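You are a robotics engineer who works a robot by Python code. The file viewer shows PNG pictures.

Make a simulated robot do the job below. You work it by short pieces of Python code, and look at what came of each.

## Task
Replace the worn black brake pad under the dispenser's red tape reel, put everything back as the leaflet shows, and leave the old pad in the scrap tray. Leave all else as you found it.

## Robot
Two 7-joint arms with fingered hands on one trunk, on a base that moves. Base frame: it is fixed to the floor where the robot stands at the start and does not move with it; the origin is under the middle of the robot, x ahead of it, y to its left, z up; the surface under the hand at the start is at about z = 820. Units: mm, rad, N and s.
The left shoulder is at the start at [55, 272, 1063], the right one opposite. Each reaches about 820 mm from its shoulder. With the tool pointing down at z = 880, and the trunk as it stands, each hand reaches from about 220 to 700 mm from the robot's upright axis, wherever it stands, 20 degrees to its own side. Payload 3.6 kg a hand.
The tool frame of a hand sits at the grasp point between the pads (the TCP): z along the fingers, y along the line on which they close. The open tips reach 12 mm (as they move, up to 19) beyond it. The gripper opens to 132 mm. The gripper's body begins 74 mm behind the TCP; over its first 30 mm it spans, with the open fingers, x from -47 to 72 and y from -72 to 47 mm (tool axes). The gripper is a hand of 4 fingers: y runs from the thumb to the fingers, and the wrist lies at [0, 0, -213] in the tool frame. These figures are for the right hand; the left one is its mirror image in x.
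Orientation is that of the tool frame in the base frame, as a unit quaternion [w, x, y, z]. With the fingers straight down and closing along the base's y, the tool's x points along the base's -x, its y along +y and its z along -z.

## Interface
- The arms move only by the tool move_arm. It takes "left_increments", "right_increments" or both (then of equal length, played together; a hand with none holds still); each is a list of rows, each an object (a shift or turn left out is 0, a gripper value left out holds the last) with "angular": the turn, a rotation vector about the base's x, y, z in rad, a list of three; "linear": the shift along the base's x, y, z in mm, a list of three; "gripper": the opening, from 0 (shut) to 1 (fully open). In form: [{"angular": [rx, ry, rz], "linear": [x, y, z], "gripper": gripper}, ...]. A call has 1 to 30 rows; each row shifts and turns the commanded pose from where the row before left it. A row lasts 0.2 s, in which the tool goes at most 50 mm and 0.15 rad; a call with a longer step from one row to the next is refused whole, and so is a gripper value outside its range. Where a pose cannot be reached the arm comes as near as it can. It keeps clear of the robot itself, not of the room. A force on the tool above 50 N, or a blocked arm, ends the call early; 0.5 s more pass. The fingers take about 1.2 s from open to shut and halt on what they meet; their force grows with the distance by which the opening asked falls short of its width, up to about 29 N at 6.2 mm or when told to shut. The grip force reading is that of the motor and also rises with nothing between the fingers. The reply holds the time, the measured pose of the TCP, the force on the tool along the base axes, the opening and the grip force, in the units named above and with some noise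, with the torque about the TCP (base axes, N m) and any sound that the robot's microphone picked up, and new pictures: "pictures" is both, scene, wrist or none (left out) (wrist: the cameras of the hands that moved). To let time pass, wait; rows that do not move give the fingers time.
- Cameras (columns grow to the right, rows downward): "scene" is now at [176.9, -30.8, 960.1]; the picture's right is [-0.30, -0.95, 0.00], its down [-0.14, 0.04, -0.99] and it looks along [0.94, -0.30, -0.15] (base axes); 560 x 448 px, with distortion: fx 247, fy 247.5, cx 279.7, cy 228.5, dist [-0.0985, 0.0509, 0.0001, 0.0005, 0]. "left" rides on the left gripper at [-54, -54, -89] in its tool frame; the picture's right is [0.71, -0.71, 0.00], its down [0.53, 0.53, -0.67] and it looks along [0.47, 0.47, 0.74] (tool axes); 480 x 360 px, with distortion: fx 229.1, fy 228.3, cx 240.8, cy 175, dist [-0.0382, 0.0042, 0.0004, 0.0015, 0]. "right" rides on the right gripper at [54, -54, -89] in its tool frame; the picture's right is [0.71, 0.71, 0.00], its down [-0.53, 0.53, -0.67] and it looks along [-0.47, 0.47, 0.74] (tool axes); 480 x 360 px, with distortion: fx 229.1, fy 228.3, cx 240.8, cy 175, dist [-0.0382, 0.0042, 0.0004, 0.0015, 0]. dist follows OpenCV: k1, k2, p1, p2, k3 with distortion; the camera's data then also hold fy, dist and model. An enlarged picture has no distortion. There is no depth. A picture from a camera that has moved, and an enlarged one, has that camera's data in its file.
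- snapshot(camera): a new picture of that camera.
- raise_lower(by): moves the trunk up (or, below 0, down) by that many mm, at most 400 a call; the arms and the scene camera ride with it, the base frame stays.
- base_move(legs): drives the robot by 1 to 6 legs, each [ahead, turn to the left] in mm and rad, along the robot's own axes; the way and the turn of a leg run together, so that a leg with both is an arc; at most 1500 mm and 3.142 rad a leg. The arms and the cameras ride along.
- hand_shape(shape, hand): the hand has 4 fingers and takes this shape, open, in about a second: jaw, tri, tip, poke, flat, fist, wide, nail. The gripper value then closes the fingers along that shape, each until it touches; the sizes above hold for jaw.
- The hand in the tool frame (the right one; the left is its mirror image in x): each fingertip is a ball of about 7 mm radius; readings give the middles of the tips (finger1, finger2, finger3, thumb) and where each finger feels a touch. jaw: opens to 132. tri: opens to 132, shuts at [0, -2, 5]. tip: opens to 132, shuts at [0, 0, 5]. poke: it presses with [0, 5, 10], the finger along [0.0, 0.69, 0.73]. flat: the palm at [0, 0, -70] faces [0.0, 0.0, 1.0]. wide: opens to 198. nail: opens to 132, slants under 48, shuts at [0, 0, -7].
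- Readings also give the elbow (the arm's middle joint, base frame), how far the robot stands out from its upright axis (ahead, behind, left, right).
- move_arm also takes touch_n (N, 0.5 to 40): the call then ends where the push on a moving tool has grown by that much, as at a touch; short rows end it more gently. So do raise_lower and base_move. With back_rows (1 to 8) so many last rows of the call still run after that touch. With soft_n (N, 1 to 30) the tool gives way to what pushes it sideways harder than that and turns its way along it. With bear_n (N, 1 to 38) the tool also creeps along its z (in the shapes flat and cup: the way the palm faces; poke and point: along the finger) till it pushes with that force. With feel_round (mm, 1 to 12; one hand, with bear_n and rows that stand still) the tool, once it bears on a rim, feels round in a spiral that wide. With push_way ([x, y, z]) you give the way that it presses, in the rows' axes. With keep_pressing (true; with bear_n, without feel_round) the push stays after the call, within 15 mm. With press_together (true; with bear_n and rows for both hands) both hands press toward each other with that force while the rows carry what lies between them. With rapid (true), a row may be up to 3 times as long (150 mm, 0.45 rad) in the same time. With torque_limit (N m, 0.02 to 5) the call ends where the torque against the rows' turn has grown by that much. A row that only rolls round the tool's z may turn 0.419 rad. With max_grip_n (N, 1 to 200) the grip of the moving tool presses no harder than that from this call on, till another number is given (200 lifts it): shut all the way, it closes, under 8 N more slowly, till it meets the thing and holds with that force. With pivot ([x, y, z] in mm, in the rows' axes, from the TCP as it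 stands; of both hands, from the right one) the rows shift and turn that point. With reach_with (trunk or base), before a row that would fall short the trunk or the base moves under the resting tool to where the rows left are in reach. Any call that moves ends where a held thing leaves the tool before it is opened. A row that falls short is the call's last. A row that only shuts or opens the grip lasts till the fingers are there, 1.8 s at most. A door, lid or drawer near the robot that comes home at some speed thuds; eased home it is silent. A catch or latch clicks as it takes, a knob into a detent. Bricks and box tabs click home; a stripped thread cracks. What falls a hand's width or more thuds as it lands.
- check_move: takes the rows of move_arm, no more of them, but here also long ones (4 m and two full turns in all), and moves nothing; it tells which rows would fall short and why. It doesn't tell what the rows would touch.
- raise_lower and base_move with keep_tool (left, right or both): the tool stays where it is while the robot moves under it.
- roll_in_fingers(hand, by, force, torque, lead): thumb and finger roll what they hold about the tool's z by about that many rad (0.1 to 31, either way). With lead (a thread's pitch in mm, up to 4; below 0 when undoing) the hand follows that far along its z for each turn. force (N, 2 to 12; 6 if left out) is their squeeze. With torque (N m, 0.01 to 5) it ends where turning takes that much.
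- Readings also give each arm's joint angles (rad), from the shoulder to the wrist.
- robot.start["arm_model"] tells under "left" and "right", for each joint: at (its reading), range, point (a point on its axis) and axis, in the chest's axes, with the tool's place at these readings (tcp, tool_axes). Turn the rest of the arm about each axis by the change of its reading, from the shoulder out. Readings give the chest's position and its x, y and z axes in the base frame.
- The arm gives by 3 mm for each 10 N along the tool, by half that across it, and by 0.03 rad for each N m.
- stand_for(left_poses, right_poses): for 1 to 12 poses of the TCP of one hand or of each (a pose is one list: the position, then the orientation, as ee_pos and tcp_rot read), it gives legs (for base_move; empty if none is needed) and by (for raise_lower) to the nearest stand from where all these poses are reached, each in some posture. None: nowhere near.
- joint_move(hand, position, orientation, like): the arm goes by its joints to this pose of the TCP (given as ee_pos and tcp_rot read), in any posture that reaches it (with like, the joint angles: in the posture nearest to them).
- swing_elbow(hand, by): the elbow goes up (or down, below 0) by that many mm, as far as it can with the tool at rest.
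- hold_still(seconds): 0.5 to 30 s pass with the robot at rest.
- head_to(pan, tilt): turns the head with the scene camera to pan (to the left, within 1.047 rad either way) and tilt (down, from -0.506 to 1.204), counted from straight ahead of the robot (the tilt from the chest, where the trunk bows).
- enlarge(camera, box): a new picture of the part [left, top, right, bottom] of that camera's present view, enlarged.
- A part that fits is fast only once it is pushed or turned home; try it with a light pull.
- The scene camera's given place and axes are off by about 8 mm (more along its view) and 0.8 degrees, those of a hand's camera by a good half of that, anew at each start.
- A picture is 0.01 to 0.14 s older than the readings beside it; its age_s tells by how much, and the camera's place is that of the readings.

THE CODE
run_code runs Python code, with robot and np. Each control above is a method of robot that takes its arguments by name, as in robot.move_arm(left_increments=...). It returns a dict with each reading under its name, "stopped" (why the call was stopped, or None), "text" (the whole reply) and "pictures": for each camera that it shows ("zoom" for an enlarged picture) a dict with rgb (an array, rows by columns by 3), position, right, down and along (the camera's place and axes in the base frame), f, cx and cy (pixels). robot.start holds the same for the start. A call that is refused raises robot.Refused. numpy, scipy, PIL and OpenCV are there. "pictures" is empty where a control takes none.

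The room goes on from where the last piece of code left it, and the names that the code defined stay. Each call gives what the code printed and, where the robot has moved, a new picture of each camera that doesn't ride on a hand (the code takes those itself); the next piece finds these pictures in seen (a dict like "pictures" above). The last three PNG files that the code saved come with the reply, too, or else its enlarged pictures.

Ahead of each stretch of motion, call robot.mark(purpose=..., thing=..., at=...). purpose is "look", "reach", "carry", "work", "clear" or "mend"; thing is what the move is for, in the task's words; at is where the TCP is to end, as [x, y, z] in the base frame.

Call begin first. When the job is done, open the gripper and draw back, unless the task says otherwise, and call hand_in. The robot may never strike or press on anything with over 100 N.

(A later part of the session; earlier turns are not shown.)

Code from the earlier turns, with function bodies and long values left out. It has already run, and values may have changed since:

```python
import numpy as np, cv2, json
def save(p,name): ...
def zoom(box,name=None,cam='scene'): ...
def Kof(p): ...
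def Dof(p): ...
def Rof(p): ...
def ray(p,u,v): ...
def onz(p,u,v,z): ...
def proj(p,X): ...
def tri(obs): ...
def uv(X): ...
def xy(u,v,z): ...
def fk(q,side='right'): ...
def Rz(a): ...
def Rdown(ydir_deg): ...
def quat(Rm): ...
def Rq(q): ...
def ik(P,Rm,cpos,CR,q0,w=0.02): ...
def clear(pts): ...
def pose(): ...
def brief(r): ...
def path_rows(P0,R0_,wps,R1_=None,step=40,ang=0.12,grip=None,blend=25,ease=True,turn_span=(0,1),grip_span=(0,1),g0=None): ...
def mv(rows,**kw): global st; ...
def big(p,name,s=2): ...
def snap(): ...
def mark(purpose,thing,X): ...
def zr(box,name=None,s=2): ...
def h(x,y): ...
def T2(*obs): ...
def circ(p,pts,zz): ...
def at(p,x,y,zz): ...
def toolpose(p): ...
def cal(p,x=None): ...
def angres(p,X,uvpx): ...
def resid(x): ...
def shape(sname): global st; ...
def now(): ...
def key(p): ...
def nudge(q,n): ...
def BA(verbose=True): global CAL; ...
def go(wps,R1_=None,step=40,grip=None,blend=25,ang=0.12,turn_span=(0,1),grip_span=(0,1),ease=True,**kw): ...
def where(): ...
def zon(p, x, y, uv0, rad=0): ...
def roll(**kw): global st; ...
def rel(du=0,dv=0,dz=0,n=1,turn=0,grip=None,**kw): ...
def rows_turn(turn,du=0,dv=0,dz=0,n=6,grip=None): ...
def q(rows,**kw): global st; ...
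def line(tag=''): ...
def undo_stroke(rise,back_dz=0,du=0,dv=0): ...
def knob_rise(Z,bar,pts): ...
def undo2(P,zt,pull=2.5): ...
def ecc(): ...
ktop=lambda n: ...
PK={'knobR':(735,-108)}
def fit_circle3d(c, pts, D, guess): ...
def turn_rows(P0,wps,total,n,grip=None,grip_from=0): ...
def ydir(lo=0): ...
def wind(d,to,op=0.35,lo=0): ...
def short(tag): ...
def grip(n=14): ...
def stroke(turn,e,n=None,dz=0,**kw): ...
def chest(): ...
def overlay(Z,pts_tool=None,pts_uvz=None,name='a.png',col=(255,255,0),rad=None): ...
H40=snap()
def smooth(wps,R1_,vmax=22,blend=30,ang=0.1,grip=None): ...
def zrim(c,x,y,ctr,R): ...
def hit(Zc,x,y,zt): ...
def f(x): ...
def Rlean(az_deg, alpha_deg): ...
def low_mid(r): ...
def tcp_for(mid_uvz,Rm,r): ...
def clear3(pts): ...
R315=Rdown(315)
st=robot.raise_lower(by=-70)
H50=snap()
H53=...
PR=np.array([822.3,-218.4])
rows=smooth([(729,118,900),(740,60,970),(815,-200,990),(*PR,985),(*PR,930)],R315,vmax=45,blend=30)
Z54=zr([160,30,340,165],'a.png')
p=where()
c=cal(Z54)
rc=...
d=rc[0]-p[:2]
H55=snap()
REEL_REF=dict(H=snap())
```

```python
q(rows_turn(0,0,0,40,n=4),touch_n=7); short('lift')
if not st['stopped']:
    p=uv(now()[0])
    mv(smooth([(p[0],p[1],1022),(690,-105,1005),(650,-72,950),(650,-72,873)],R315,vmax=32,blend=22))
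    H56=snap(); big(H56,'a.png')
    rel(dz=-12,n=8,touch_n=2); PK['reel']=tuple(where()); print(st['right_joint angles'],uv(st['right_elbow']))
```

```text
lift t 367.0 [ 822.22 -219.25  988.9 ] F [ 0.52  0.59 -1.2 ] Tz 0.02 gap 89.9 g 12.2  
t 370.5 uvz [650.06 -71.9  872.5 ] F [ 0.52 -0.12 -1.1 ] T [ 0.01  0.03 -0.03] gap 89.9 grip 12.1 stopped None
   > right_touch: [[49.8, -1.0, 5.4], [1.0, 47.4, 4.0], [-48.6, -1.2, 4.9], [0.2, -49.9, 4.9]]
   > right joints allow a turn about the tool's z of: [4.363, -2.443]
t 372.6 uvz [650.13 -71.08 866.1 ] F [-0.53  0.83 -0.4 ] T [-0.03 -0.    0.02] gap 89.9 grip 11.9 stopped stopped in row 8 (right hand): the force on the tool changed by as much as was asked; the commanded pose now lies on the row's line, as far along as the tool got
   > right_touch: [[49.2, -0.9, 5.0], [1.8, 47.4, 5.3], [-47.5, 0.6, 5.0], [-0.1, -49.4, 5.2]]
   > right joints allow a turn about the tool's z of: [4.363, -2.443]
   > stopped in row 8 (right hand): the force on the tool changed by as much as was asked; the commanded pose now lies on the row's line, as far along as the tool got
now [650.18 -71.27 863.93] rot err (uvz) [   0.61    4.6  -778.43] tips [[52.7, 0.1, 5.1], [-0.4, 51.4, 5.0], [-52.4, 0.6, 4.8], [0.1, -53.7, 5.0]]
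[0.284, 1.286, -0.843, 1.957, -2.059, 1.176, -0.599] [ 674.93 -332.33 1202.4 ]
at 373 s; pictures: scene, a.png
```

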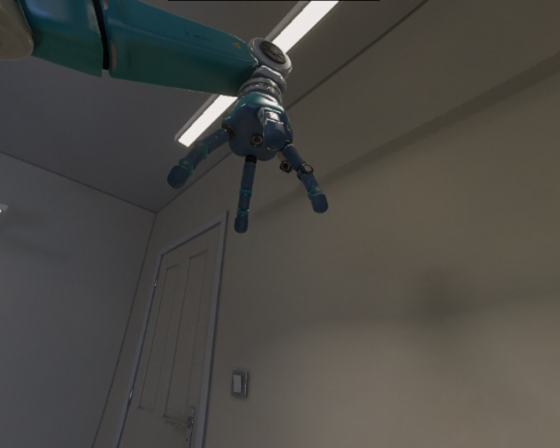

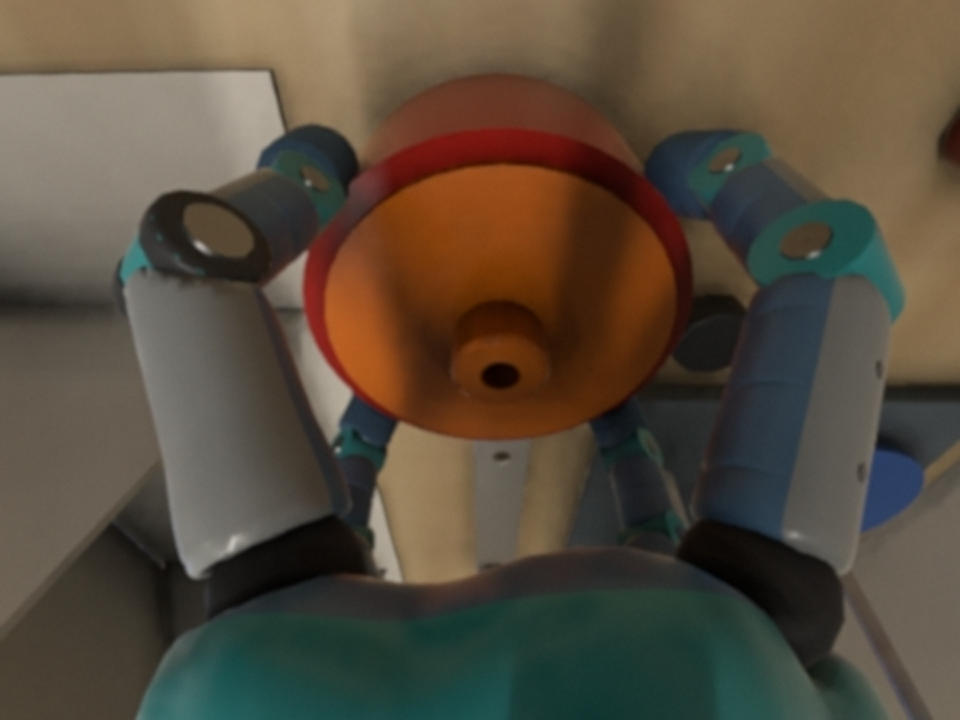

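```python
def pin(p,x,y,t):
    c=cal(p); P,Rt=toolpose(p); o,d=ray(c,*h(x,y)); o=Rt.T@(o-P); d=Rt.T@d; return (o+d*(t-o[0])/d[0]).round(1)
print('r26',pin(H50,300,257,8.5),pin(H50,403,246,6.5),'r38',pin(H40,250,241,8.5),pin(H40,354,209,6.5),'r53',pin(H55,219,230,8.5),pin(H55,310,175,6.5))
RL52=Rlean(90,52)
def gval(r): return (2*r-14)/132
mark('clear','red tape reel',xy(650,-71,930))
q([{'gripper':0.83}]); line('open'); H57=snap()
mark('reach','blue disc under the red reel',tcp_for((*PR,853),RL52,34))
Pi=uv(tcp_for((PR[0],PR[1]+55,897),RL52,36)); print(Pi)
P0,Rc=now()
rows=path_rows(P0,Rc,[xy(650,-71,935),xy(790,-110,945),xy(*Pi)],RL52,step=28,blend=35,ang=0.13,turn_span=(0.22,0.95),grip=gval(36),grip_span=(0.25,1))
ck=robot.check_move(right_increments=rows)['text']; print(len(rows),ck)
if 'every row is in reach' in ck:
    mv(rows); print(st['right_joint angles'],uv(st['right_elbow']),st['right_fingertips'])
    H58=snap(); big(H58,'a.png'); Z58=zr([170,40,330,160],'b.png')
```

```text
r26 [  8.5 -51.  -39.2] [  6.5 -35.3 -13.9] r38 [  8.5 -57.1 -42.5] [  6.5 -46.8 -14.6] r53 [  8.5 -60.5 -44.2] [  6.5 -56.1 -15. ]
open t 373.9 [650.19 -70.16 864.3 ] F [0.08 0.27 0.62] Tz -0.01 gap 108.4 g 0.1 touch None None []
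[ 822.3  -175.13  920.14]
11 every row is in reach
right fingertips at the last pose, as now bent (base frame): [[834.0, -281.0, 884.0], [826.0, -333.0, 952.0], [740.0, -321.0, 953.0], [749.0, -268.0, 884.0]]
t 376.6 uvz [ 823.21 -174.79  921.3 ] F [0.15 0.33 0.7 ] T [-0.02 -0.   -0.02] gap 58.4 grip 0.0 stopped None
   > right joints allow a turn about the tool's z of: [4.189, -1.745]
[0.749, 1.093, -1.199, 1.051, -1.981, 1.873, -1.192] [ 688.66 -216.42 1201.4 ] [[36.3, -0.6, 4.9], [0.3, 35.1, 5.1], [-36.4, 0.7, 4.7], [0.7, -35.8, 5.1]]
at 377 s; pictures: scene, a.png, b.png
```

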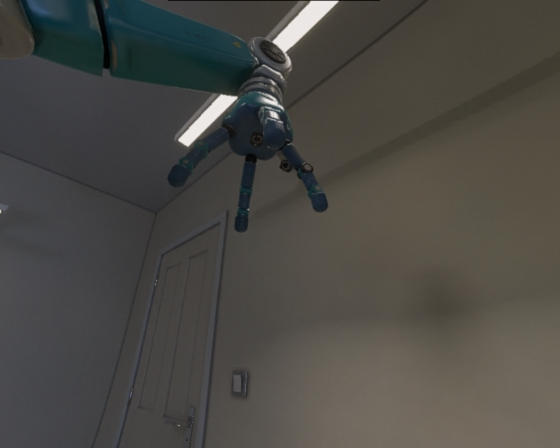

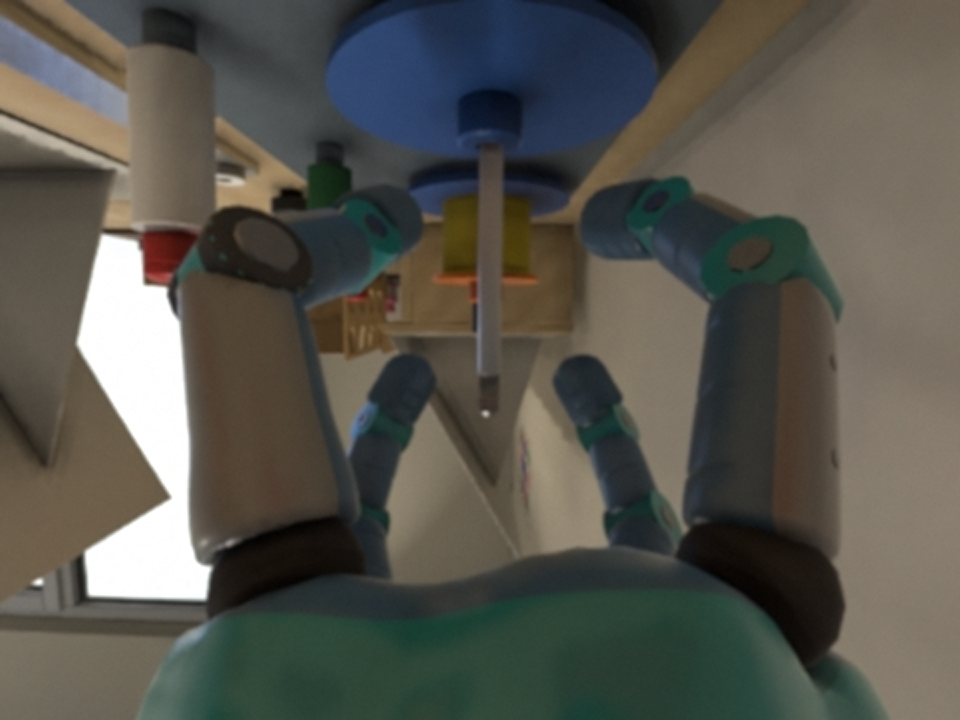

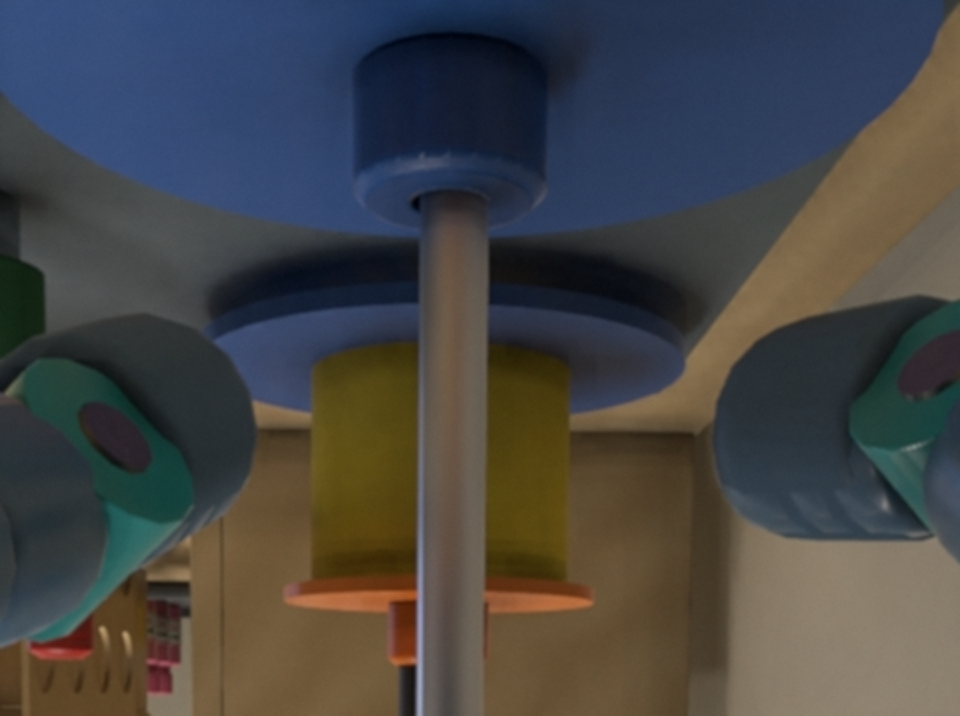

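```python
c=cal(Z58); cH=cal(H58)
def lat(c,x,y,v):
    o,d=ray(c,*h(x,y)); o=uv(o); d=uv(d); return o+d*(v-o[1])/d[1]
print('hub sides',lat(c,354,130,PR[1]),lat(c,548,130,PR[1]),'post',lat(c,419,400,PR[1]),lat(c,488,400,PR[1]),'top',lat(cH,486,416,PR[1]))
print('hub base',zrim(c,450,33,PR,11.5),'hub top edge',zrim(c,450,153,PR,11.5),lat(c,451,199,PR[1]))
print('disc',[(zz,circ(cH,[(327,75),(360,118),(430,146),(560,148),(625,122),(657,72),(630,25),(358,25)],zz)) for zz in (843,845,847)])
RL45=Rlean(90,46)
P0,Rc=now()
g=tcp_for((*PR,853),RL45,34)
rows=path_rows(P0,Rc,[tcp_for((PR[0],PR[1]+10,866),RL45,34),g,g+np.array([0,0,125])],RL45,step=30,blend=2,turn_span=(0,0.3),ang=0.14)
print(robot.check_move(right_increments=rows)['text'])
g=tcp_for((*PR,838),RL52,46)
rows=path_rows(P0,Rc,[g,g+np.array([0,0,135])],RL52,step=30,blend=2)
print(robot.check_move(right_increments=rows)['text'])
```

```text
hub sides [ 810.59 -218.4   853.01] [ 833.74 -218.4   852.84] post [ 818.48 -218.4   884.53] [ 826.84 -218.4   884.48] top [ 821.17 -218.4   957.73]
hub base 847.3 hub top edge 860.2 [ 822.21 -218.4   860.91]
disc [(843, (array([ 823.46, -222.17]), np.float64(111.8), 1.14)), (845, (array([ 823.34, -217.85]), np.float64(109.0), 1.11)), (847, (array([ 823.22, -213.54]), np.float64(106.1), 1.08))]
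every row is in reach
right fingertips at the last pose, as now bent (base frame): [[805.0, -343.0, 976.0], [799.0, -378.0, 1012.0], [749.0, -370.0, 1013.0], [755.0, -335.0, 976.0]]
every row is in reach
right fingertips at the last pose, as now bent (base frame): [[804.0, -348.0, 978.0], [799.0, -379.0, 1017.0], [749.0, -372.0, 1018.0], [754.0, -341.0, 978.0]]
at 377 s; pictures: scene
```

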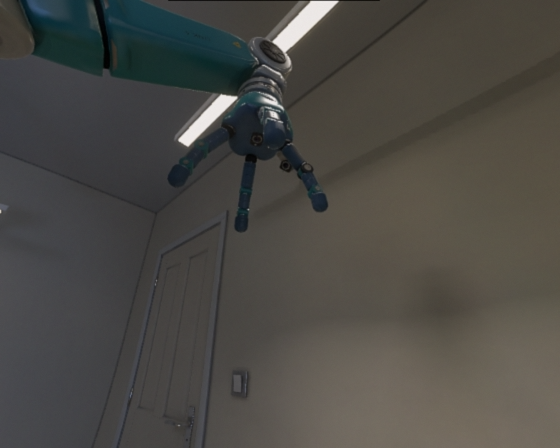

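```python
def mid_now():
    P,Rt=now(); tp=np.array(st['right_fingertips']); return uv(P+Rt@tp[3]),uv(P+Rt@tp[0])
P0,Rc=now()
rows=path_rows(P0,Rc,[tcp_for((822.3,PR[1]+14,872),RL45,32),tcp_for((822.3,PR[1]+1,857.5),RL45,32)],RL45,step=9,blend=6,turn_span=(0,0.6),ang=0.1,grip=gval(32))
mv(rows,touch_n=3); print(mid_now())
H59=snap(); big(H59,'a.png'); Z59=zr([180,80,320,185],'b.png')
```

```text
t 379.9 uvz [ 820.88 -230.28  875.5 ] F [-0.71 -0.01 -0.2 ] T [ 0.01 -0.01  0.02] gap 49.8 grip 0.1 stopped None
   > right joints allow a turn about the tool's z of: [4.538, -1.745]
(array([ 799.33, -219.04,  857.16]), array([ 844.15, -220.16,  857.39]))
at 380 s; pictures: scene, a.png, b.png
```

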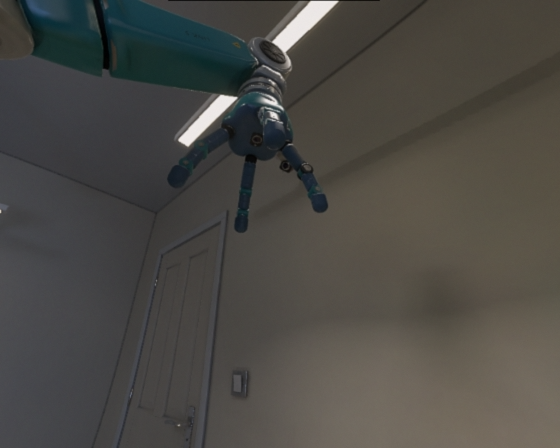

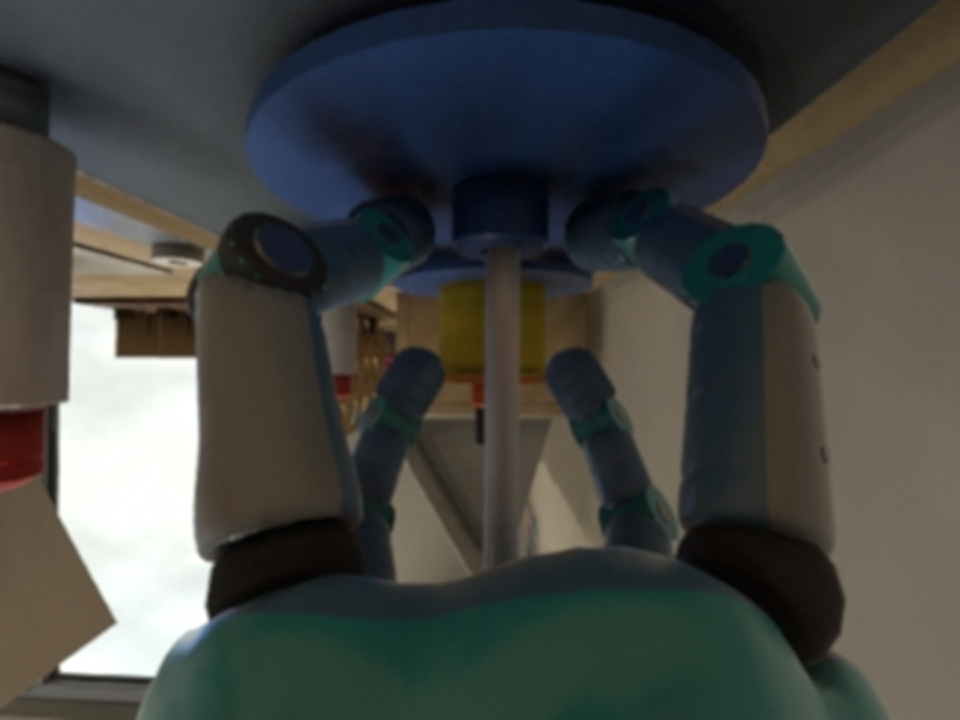

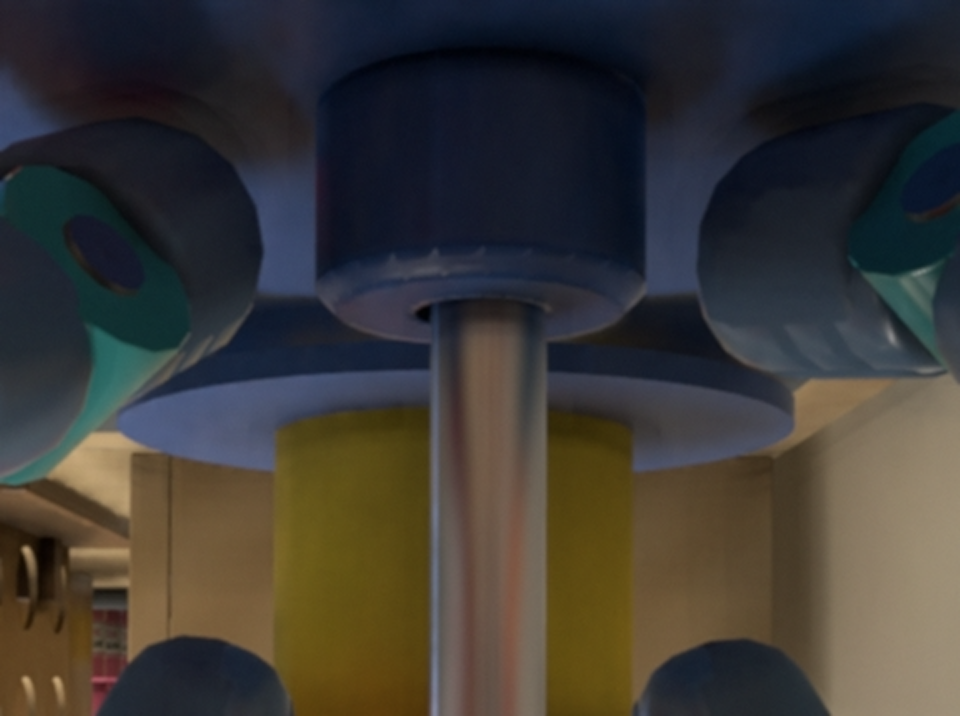

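```python
c=cal(Z59)
for v_ in (-216,-218.4,-221): print(v_,'hub sides',lat(c,317,200,v_),lat(c,646,200,v_),'post',lat(c,432,500,v_)[0],lat(c,547,500,v_)[0],'top centre',lat(c,483,313,v_)[2],'base',zrim(c,480,48,np.array([822,v_]),11.7),'top edge',zrim(c,480,250,np.array([822,v_]),11.7))
tp=np.array(st['right_fingertips']); overlay(Z59,[tp[3],tp[0]],name='a.png',rad=7)
```

```text
-216 hub sides [ 810.59 -216.    854.24] [ 833.2 -216.   854.2] post 818.5430919798166 826.4062612437006 top centre 862.0299453334816 base 848.6 top edge 861.0
-218.4 hub sides [ 810.43 -218.4   853.48] [ 833.55 -218.4   853.44] post 818.5581458780064 826.6006247031994 top centre 861.445413485332 base 847.6 top edge 860.3
-221 hub sides [ 810.25 -221.    852.65] [ 833.92 -221.    852.61] post 818.5744542677118 826.8111851176566 top centre 860.8121706498365 base 846.5 top edge 859.6
at 380 s; pictures: a.png
```

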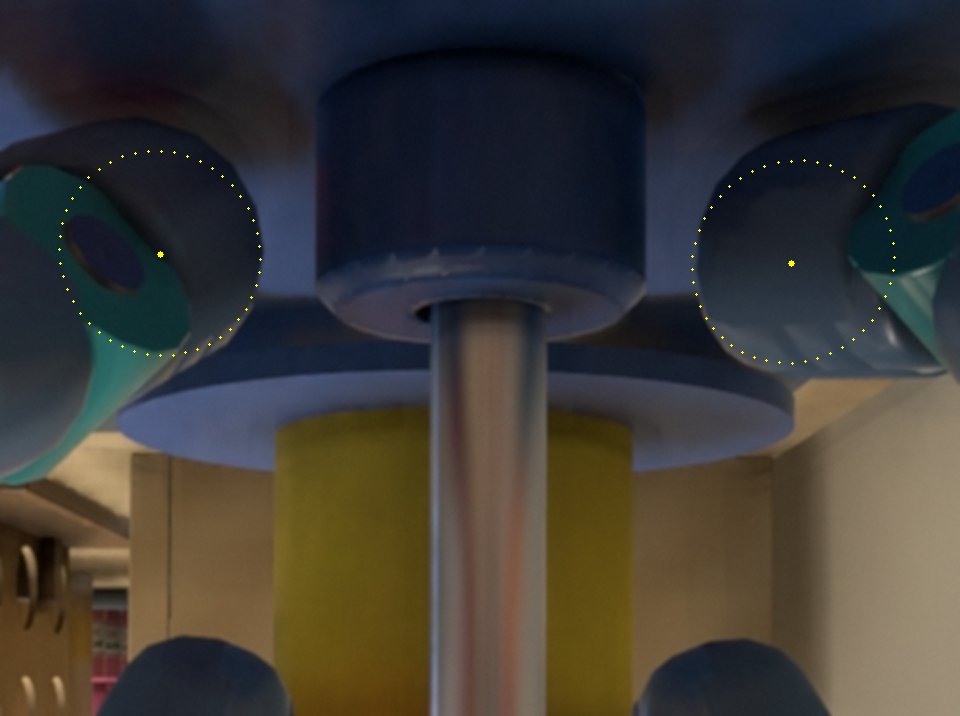

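```python
q(rows_turn(0,0.2,3,-2.2,n=1)+rows_turn(0,0,1.0,-1.3,n=1,grip=0.0)+rows_turn(0,0,1.0,-1.3,n=1)+[{},{},{},{}],max_grip_n=8); line('grip'); print(st['right_fingertips'],mid_now())
H60=snap(); big(H60,'a.png'); Z60=zr([180,80,320,185],'b.png')
```

```text
grip t 381.8 [ 821.6  -224.41  871.9 ] F [ 0.15 -0.07  0.36] Tz 0.02 gap 25.2 g 0.1 touch [[20.0, -3.9, 6.0], None, None, [4.7, -19.9, 6.8]] None []
[[24.1, -0.2, 6.0], [-0.5, 11.3, 6.3], [-11.6, 0.2, 6.6], [0.3, -24.6, 6.1]] (array([ 804.79, -215.97,  854.21]), array([ 838.87, -216.36,  854.68]))
at 382 s; pictures: scene, a.png, b.png
```

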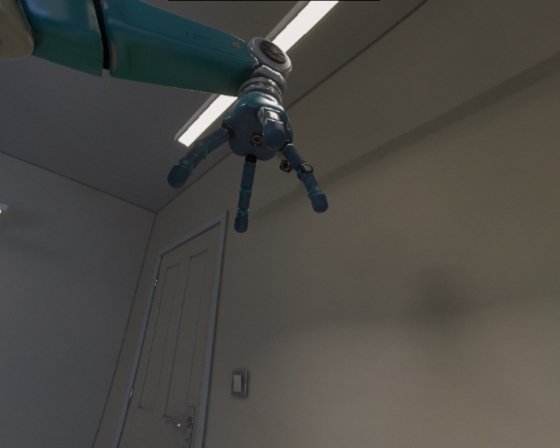

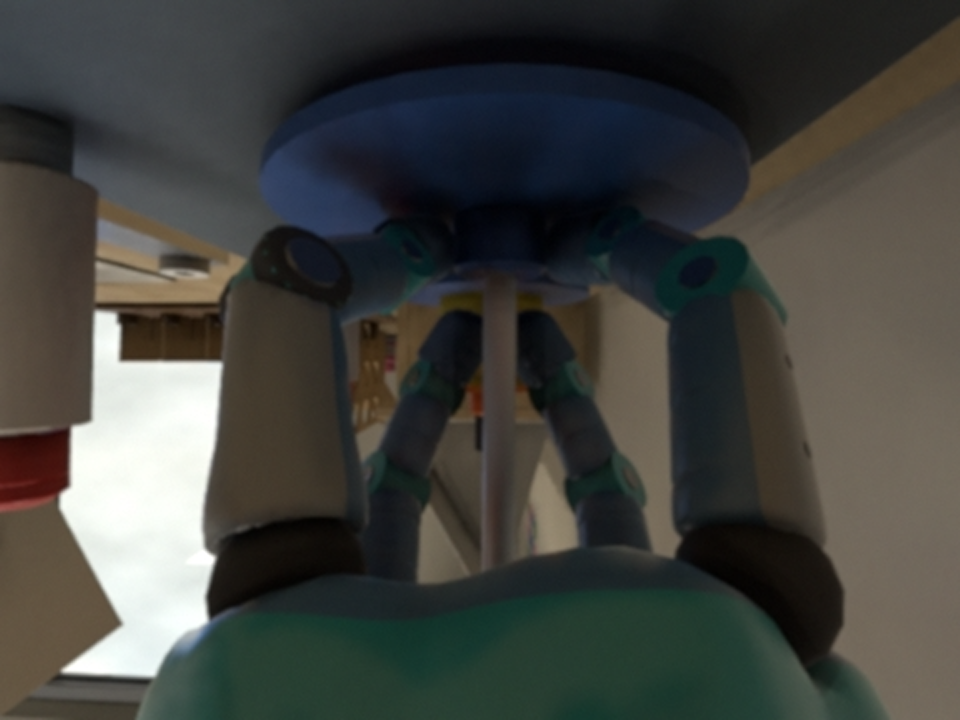

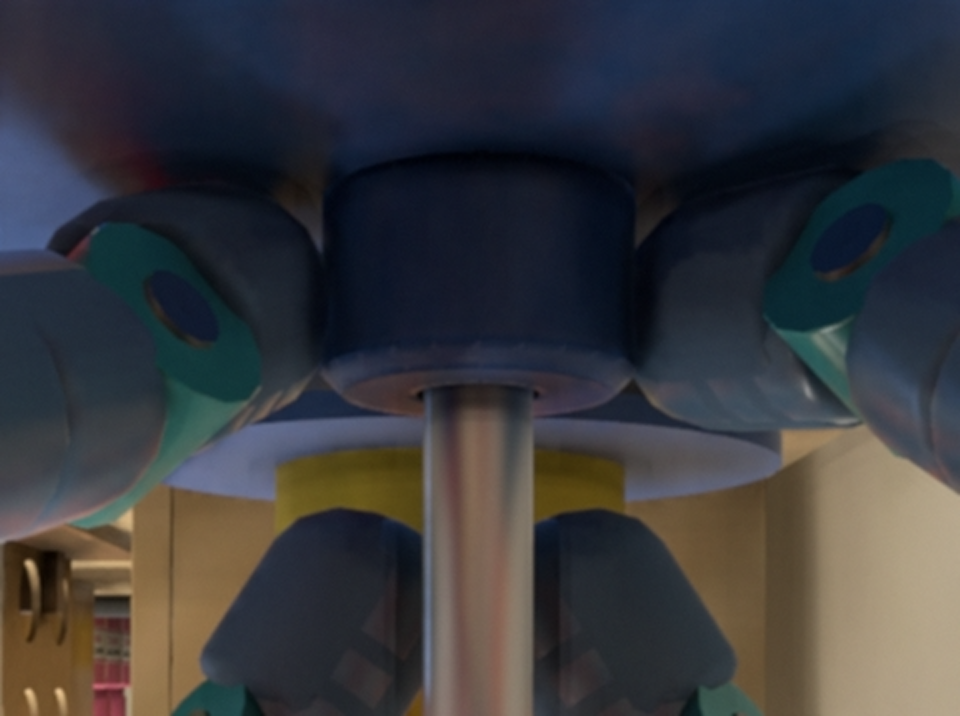

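```python
q([{},{},{},{}]); line('grip'); print(st['right_fingertips'],mid_now()); Z61=zr([180,80,320,185],'b.png')
```

```text
grip t 382.8 [ 821.51 -224.52  871.6 ] F [ 0.25 -0.01 -0.07] Tz 0.0 gap 21.4 g 4.6 touch [[20.4, -4.3, 4.4], None, None, [1.2, -18.3, 6.1]] None []
[[23.1, -0.5, 4.5], [0.9, 6.3, 5.4], [-6.7, 0.0, 4.9], [0.0, -23.3, 4.7]] (array([ 805.4 , -215.87,  855.82]), array([ 837.86, -215.74,  855.89]))
at 383 s; pictures: scene, b.png
```

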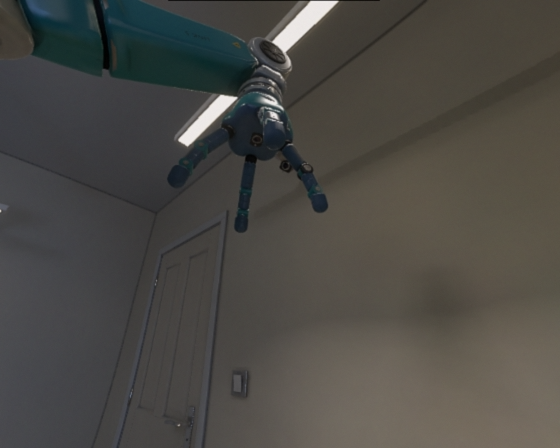

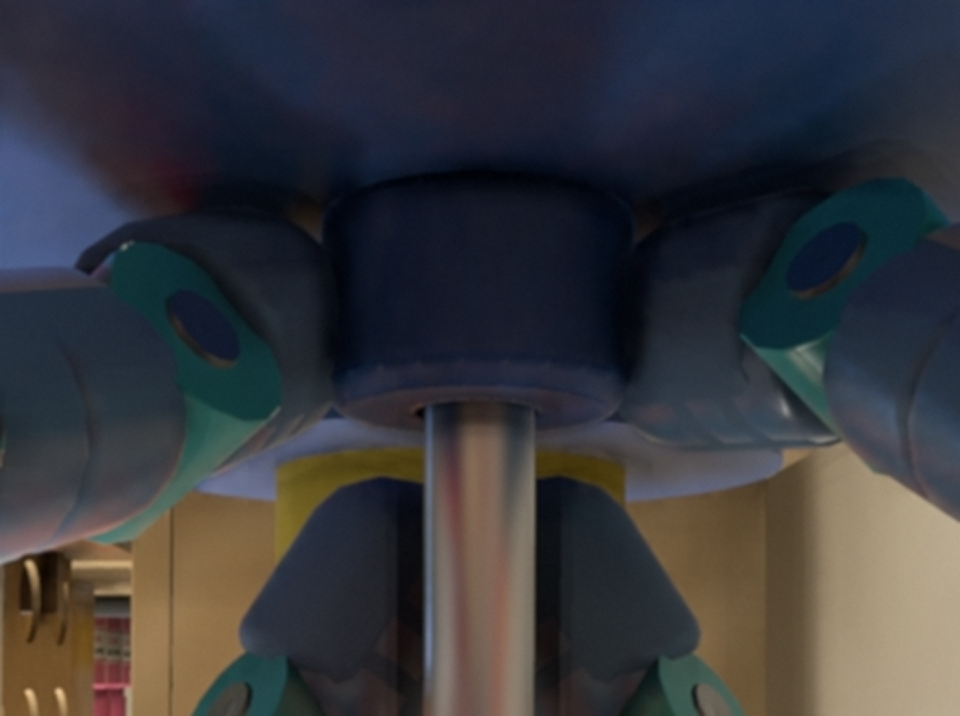

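```python
mark('carry','blue disc under the red reel',tcp_for((715,30,834),Rlean(130,46),23))
q(rows_turn(0,0,0,35,n=6),touch_n=4); line('lift'); print(st['right_fingertips'],mid_now()); H62=snap(); big(H62,'a.png'); Z62=zr([180,0,340,120],'b.png')
```

```text
lift t 384.7 [ 823.57 -224.1   905.8 ] F [-2.38  1.66 -2.1 ] Tz 0.05 gap 19.9 g 8.1 touch [[17.2, -2.9, 3.4], None, None, [2.0, -18.9, 5.4]] None []
[[20.8, 0.6, 4.7], [0.9, 6.3, 5.4], [-6.3, 0.0, 4.8], [0.8, -22.3, 4.7]] (array([ 808.53, -216.63,  890.51]), array([ 838.86, -218.16,  892.05]))
at 385 s; pictures: scene, a.png, b.png
```

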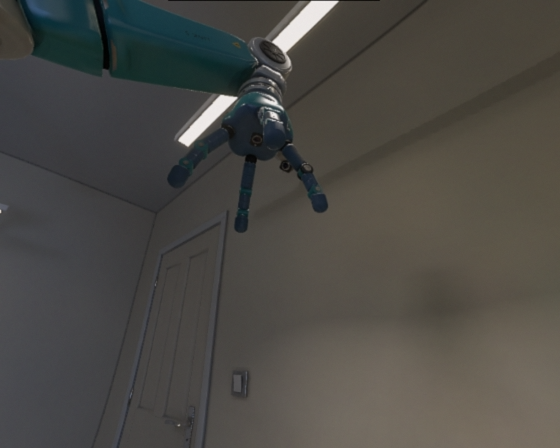

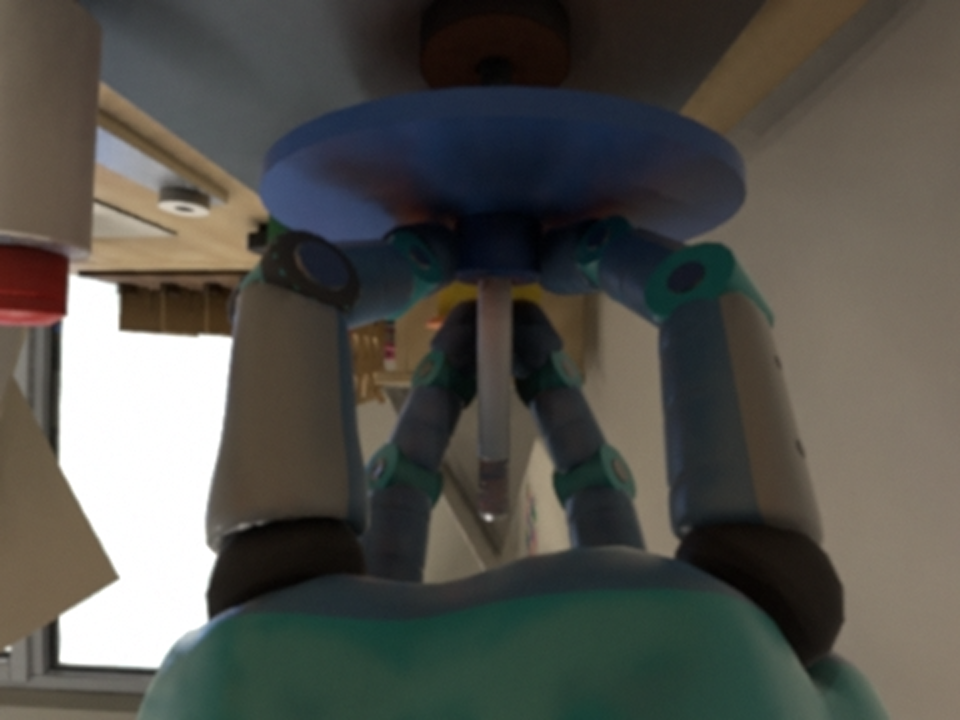

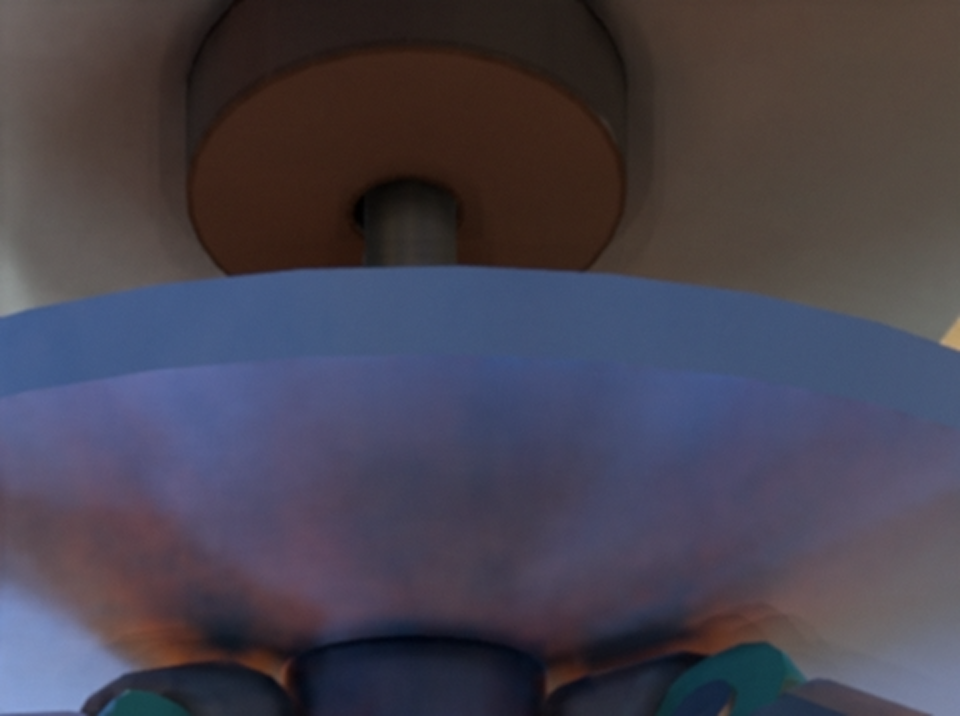

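```python
c=cal(H53)
for nm,(b,t) in dict(p1=((128,292),(100,322)),p2=((207,418),(192,445))).items():
    B=at(c,*b,830); print(nm,B,zon(c,*t,B[:2]))
c=cal(Z62); print('old pad',[(zz,circ(c,[(189,195),(240,100),(320,55),(410,42),(520,65),(600,120),(626,190),(590,268),(225,272)],zz)) for zz in (840,842,844)])
RP=Rlean(135,46); DISC=(728,25)
P0,Rc=now(); p=uv(P0)
T1=uv(tcp_for((*DISC,845),RP,21.5))
rowsUp=rows_turn(0,-1,0.7,94,n=9)
rowsC=path_rows(xy(p[0]-1,p[1]+0.7,p[2]+94),Rc,[xy(T1[0]+5,T1[1]-25,p[2]+90),xy(T1[0],T1[1],930),xy(*T1)],RP,step=26,blend=45,ang=0.12,turn_span=(0.05,0.7))
print(len(rowsC),robot.check_move(right_increments=rowsUp+rowsC)['text'])
cp,CR=chest(); qq,e_,pts=ik(xy(*T1),RP,cp,CR,np.array(st['right_joint angles'])); print(qq,e_,uv(pts[3]),clear3(pts))
```

```text
p1 [631.01 124.41 830.  ] 842.4
p2 [631.41  72.42 830.  ] 841.2
old pad [(840, (array([ 822.29, -220.22]), np.float64(38.9), 0.15)), (842, (array([ 822.22, -217.2 ]), np.float64(37.9), 0.15)), (844, (array([ 822.14, -214.19]), np.float64(36.8), 0.14))]
16 every row is in reach
right fingertips at the last pose, as now bent (base frame): [[734.0, -76.0, 846.0], [733.0, -93.0, 860.0], [727.0, -98.0, 860.0], [709.0, -94.0, 845.0]]
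[ 0.9   0.73 -1.4   1.21 -2.3   1.73 -1.3 ] 0.010599470080142542 [ 642.51 -116.25 1161.26] 91.53298693444262
at 385 s; pictures: scene
```

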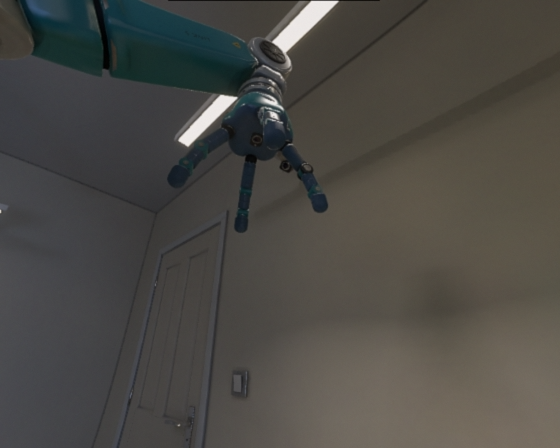

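```python
q(rowsUp,touch_n=5,max_grip_n=6.5); line('lift'); print(st['right_fingertips'],mid_now(),st['right_joint angles']); H63=snap(); big(H63,'a.png')
if not st['stopped'] and st['right_grip_force']>3:
    P0,Rc=now(); p=uv(P0)
    rowsC=path_rows(P0,Rc,[xy(T1[0]+5,T1[1]-25,p[2]-4),xy(T1[0],T1[1],930),xy(*T1)],RP,step=26,blend=45,ang=0.12,turn_span=(0.05,0.7))
    mv(rowsC); print(st['right_fingertips'],mid_now(),st['right_joint angles'],uv(st['right_elbow'])); H64=snap(); big(H64,'b.png')
```

```text
lift t 389.0 [ 820.75 -224.84  999.6 ] F [-0.4  -0.67  0.2 ] Tz -0.01 gap 19.7 g 6.6 touch [[19.1, -2.9, 5.1], None, None, [2.2, -17.9, 6.2]] None []
[[20.7, -0.5, 6.1], [0.9, 6.3, 5.4], [-6.3, 0.0, 4.8], [0.8, -22.3, 4.7]] (array([ 805.91, -216.59,  985.02]), array([ 835.4 , -218.61,  985.13])) [0.675, 1.45, -1.098, 1.461, -1.834, 1.868, -1.129]
t 392.7 uvz [732.38  20.82 858.6 ] F [-0.26  0.37 -0.6 ] T [ 0.02 -0.01  0.  ] gap 20.1 grip 6.3 stopped None
   > right_touch: [[18.4, -2.8, 3.9], -, -, [2.0, -18.4, 5.8]]
   > right joints allow a turn about the tool's z of: [4.538, -1.745]
[[20.8, -0.1, 5.0], [0.9, 6.3, 5.4], [-6.3, 0.0, 4.8], [0.8, -22.3, 4.7]] (array([715.75,  15.42, 844.44]), array([737.87,  35.5 , 845.22])) [1.04, 0.74, -1.669, 1.216, -2.084, 1.606, -1.21] [ 647.44  -95.16 1196.1 ]
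at 393 s; pictures: scene, a.png, b.png
```

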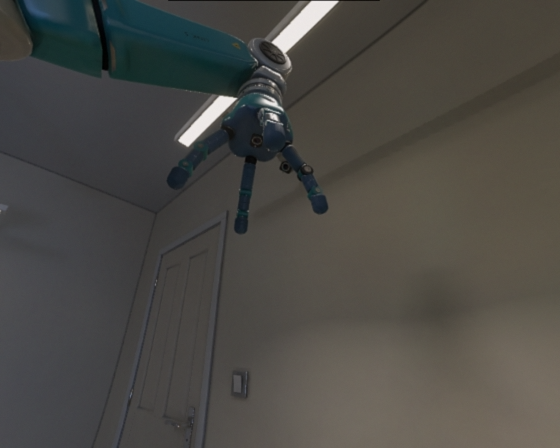

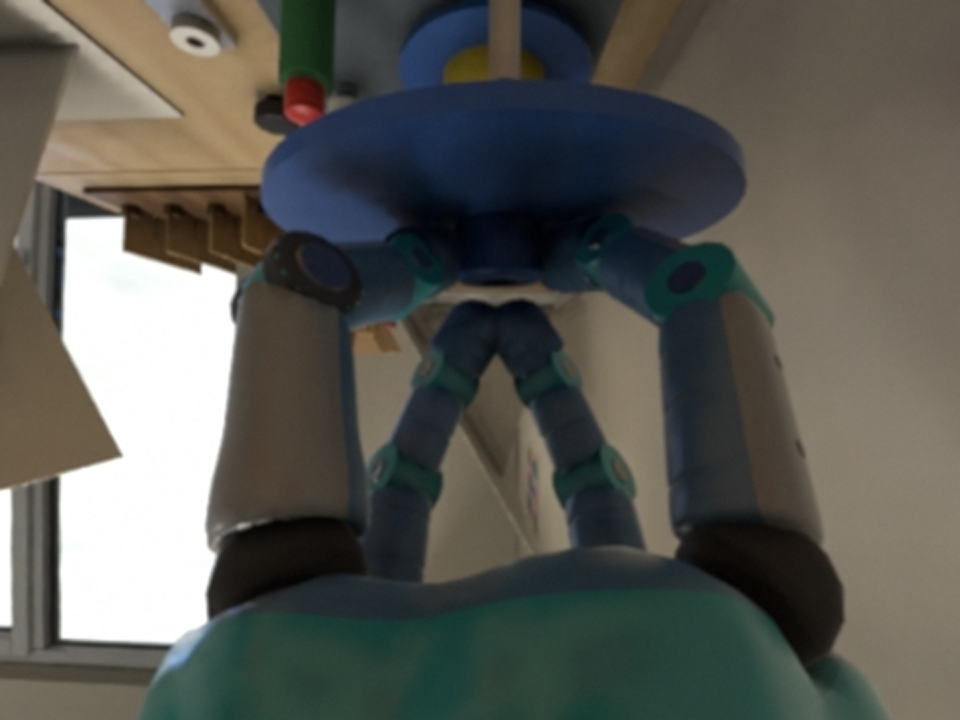

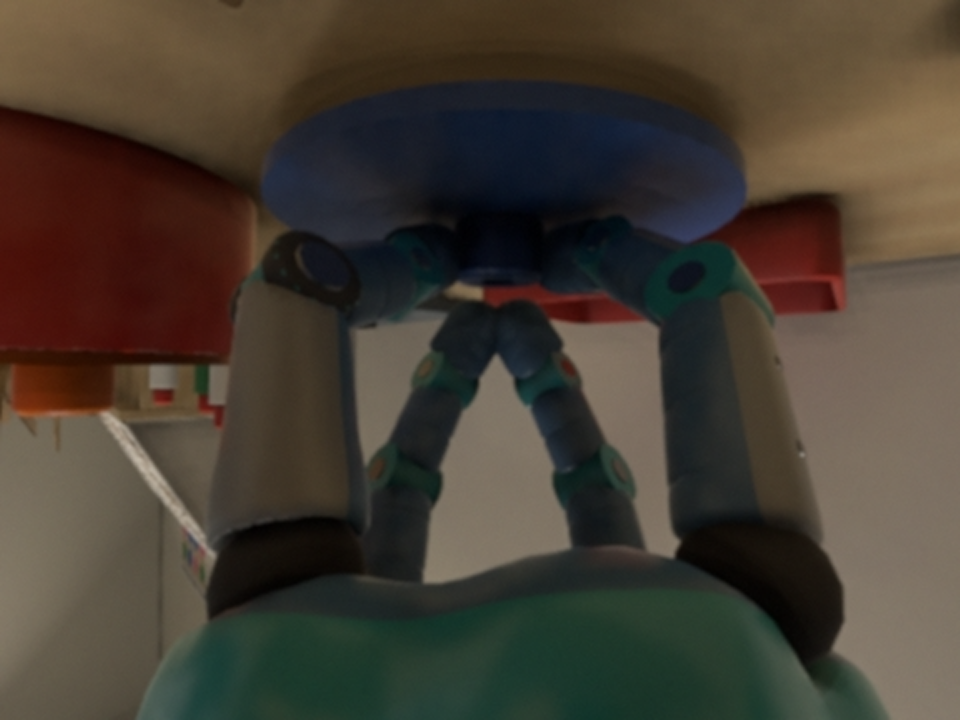

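```python
rel(dz=-16.5,n=11,touch_n=2); print(mid_now())
mark('clear','blue disc under the red reel',xy(732,21,930))
q(rows_turn(0,0,0,1,n=1,grip=gval(28))+rows_turn(0,0,0,2,n=1)+rows_turn(0,0,0,4,n=1,grip=gval(34))+rows_turn(0,0,0,8,n=1)); line('open'); print(mid_now())
H65=snap(); big(H65,'a.png')
```

```text
t 395.1 uvz [732.24  20.39 847.2 ] F [-0.36 -0.97  0.5 ] T [-0.01  0.01  0.01] gap 20.4 grip 6.9 stopped stopped in row 10 (right hand): the force on the tool changed by as much as was asked; the commanded pose now lies on the row's line, as far along as the tool got
   > right_touch: [[17.5, -3.5, 3.9], -, -, [0.9, -17.8, 4.9]]
   > right joints allow a turn about the tool's z of: [4.538, -1.745]
   > stopped in row 10 (right hand): the force on the tool changed by as much as was asked; the commanded pose now lies on the row's line, as far along as the tool got
(array([716.55,  15.61, 832.59]), array([738.66,  35.69, 833.39]))
open t 396.4 [733.04  21.12 861.8 ] F [ 0.22 -0.78  0.1 ] Tz 0.0 gap 57.8 g 0.2 touch None None []
(array([703.97,  12.12, 838.73]), array([742.96,  48.63, 838.51]))
at 396 s; pictures: scene, a.png
```

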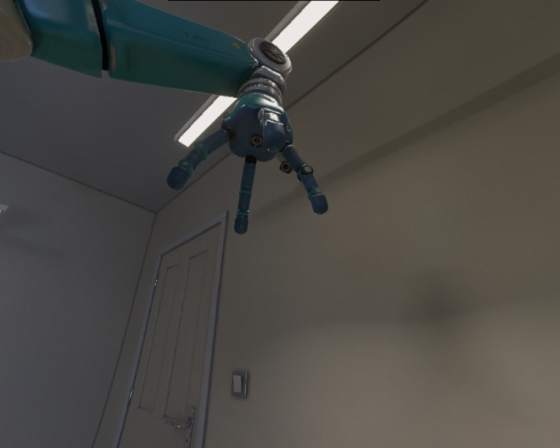

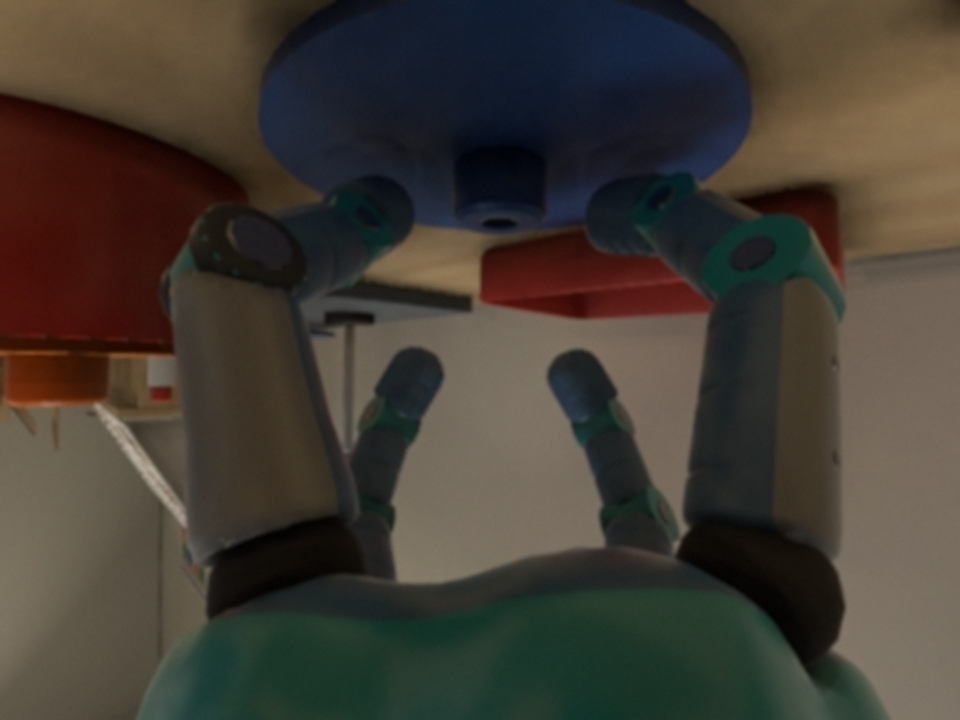

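```python
RL50=Rlean(90,50)
mark('reach','worn black brake pad',tcp_for((*PR,839),RL50,42))
P0,Rc=now(); p=uv(P0)
rows=path_rows(P0,Rc,[xy(p[0],p[1],920),tcp_for((822.2,PR[1]+70,895),RL50,42),tcp_for((822.2,PR[1]+25,872),RL50,42)],RL50,step=28,blend=30,ang=0.13,turn_span=(0.12,0.8),grip=gval(42),grip_span=(0.2,1))
mv(rows)
P0,Rc=now()
mv(path_rows(P0,Rc,[tcp_for((822.2,PR[1]+2,850),RL50,42)],RL50,step=10),touch_n=3)
print(mid_now(),st['right_joint angles']); H66=snap(); big(H66,'a.png'); Z66=zr([160,50,340,185],'b.png')
```

```text
t 399.3 uvz [ 821.24 -209.49  900.1 ] F [1.   0.05 0.4 ] T [ 0.02 -0.04 -0.02] gap 69.2 grip 0.1 stopped None
   > right joints allow a turn about the tool's z of: [4.189, -1.745]
t 401.1 uvz [ 821.68 -230.87  873.4 ] F [-0.38 -0.16 -0.3 ] T [0.01 0.   0.02] gap 69.2 grip 0.1 stopped None
   > right joints allow a turn about the tool's z of: [4.189, -1.745]
(array([ 793.32, -216.01,  849.1 ]), array([ 851.31, -216.73,  849.51])) [0.798, 1.157, -1.578, 1.066, -1.747, 1.564, -1.145]
at 401 s; pictures: scene, a.png, b.png
```

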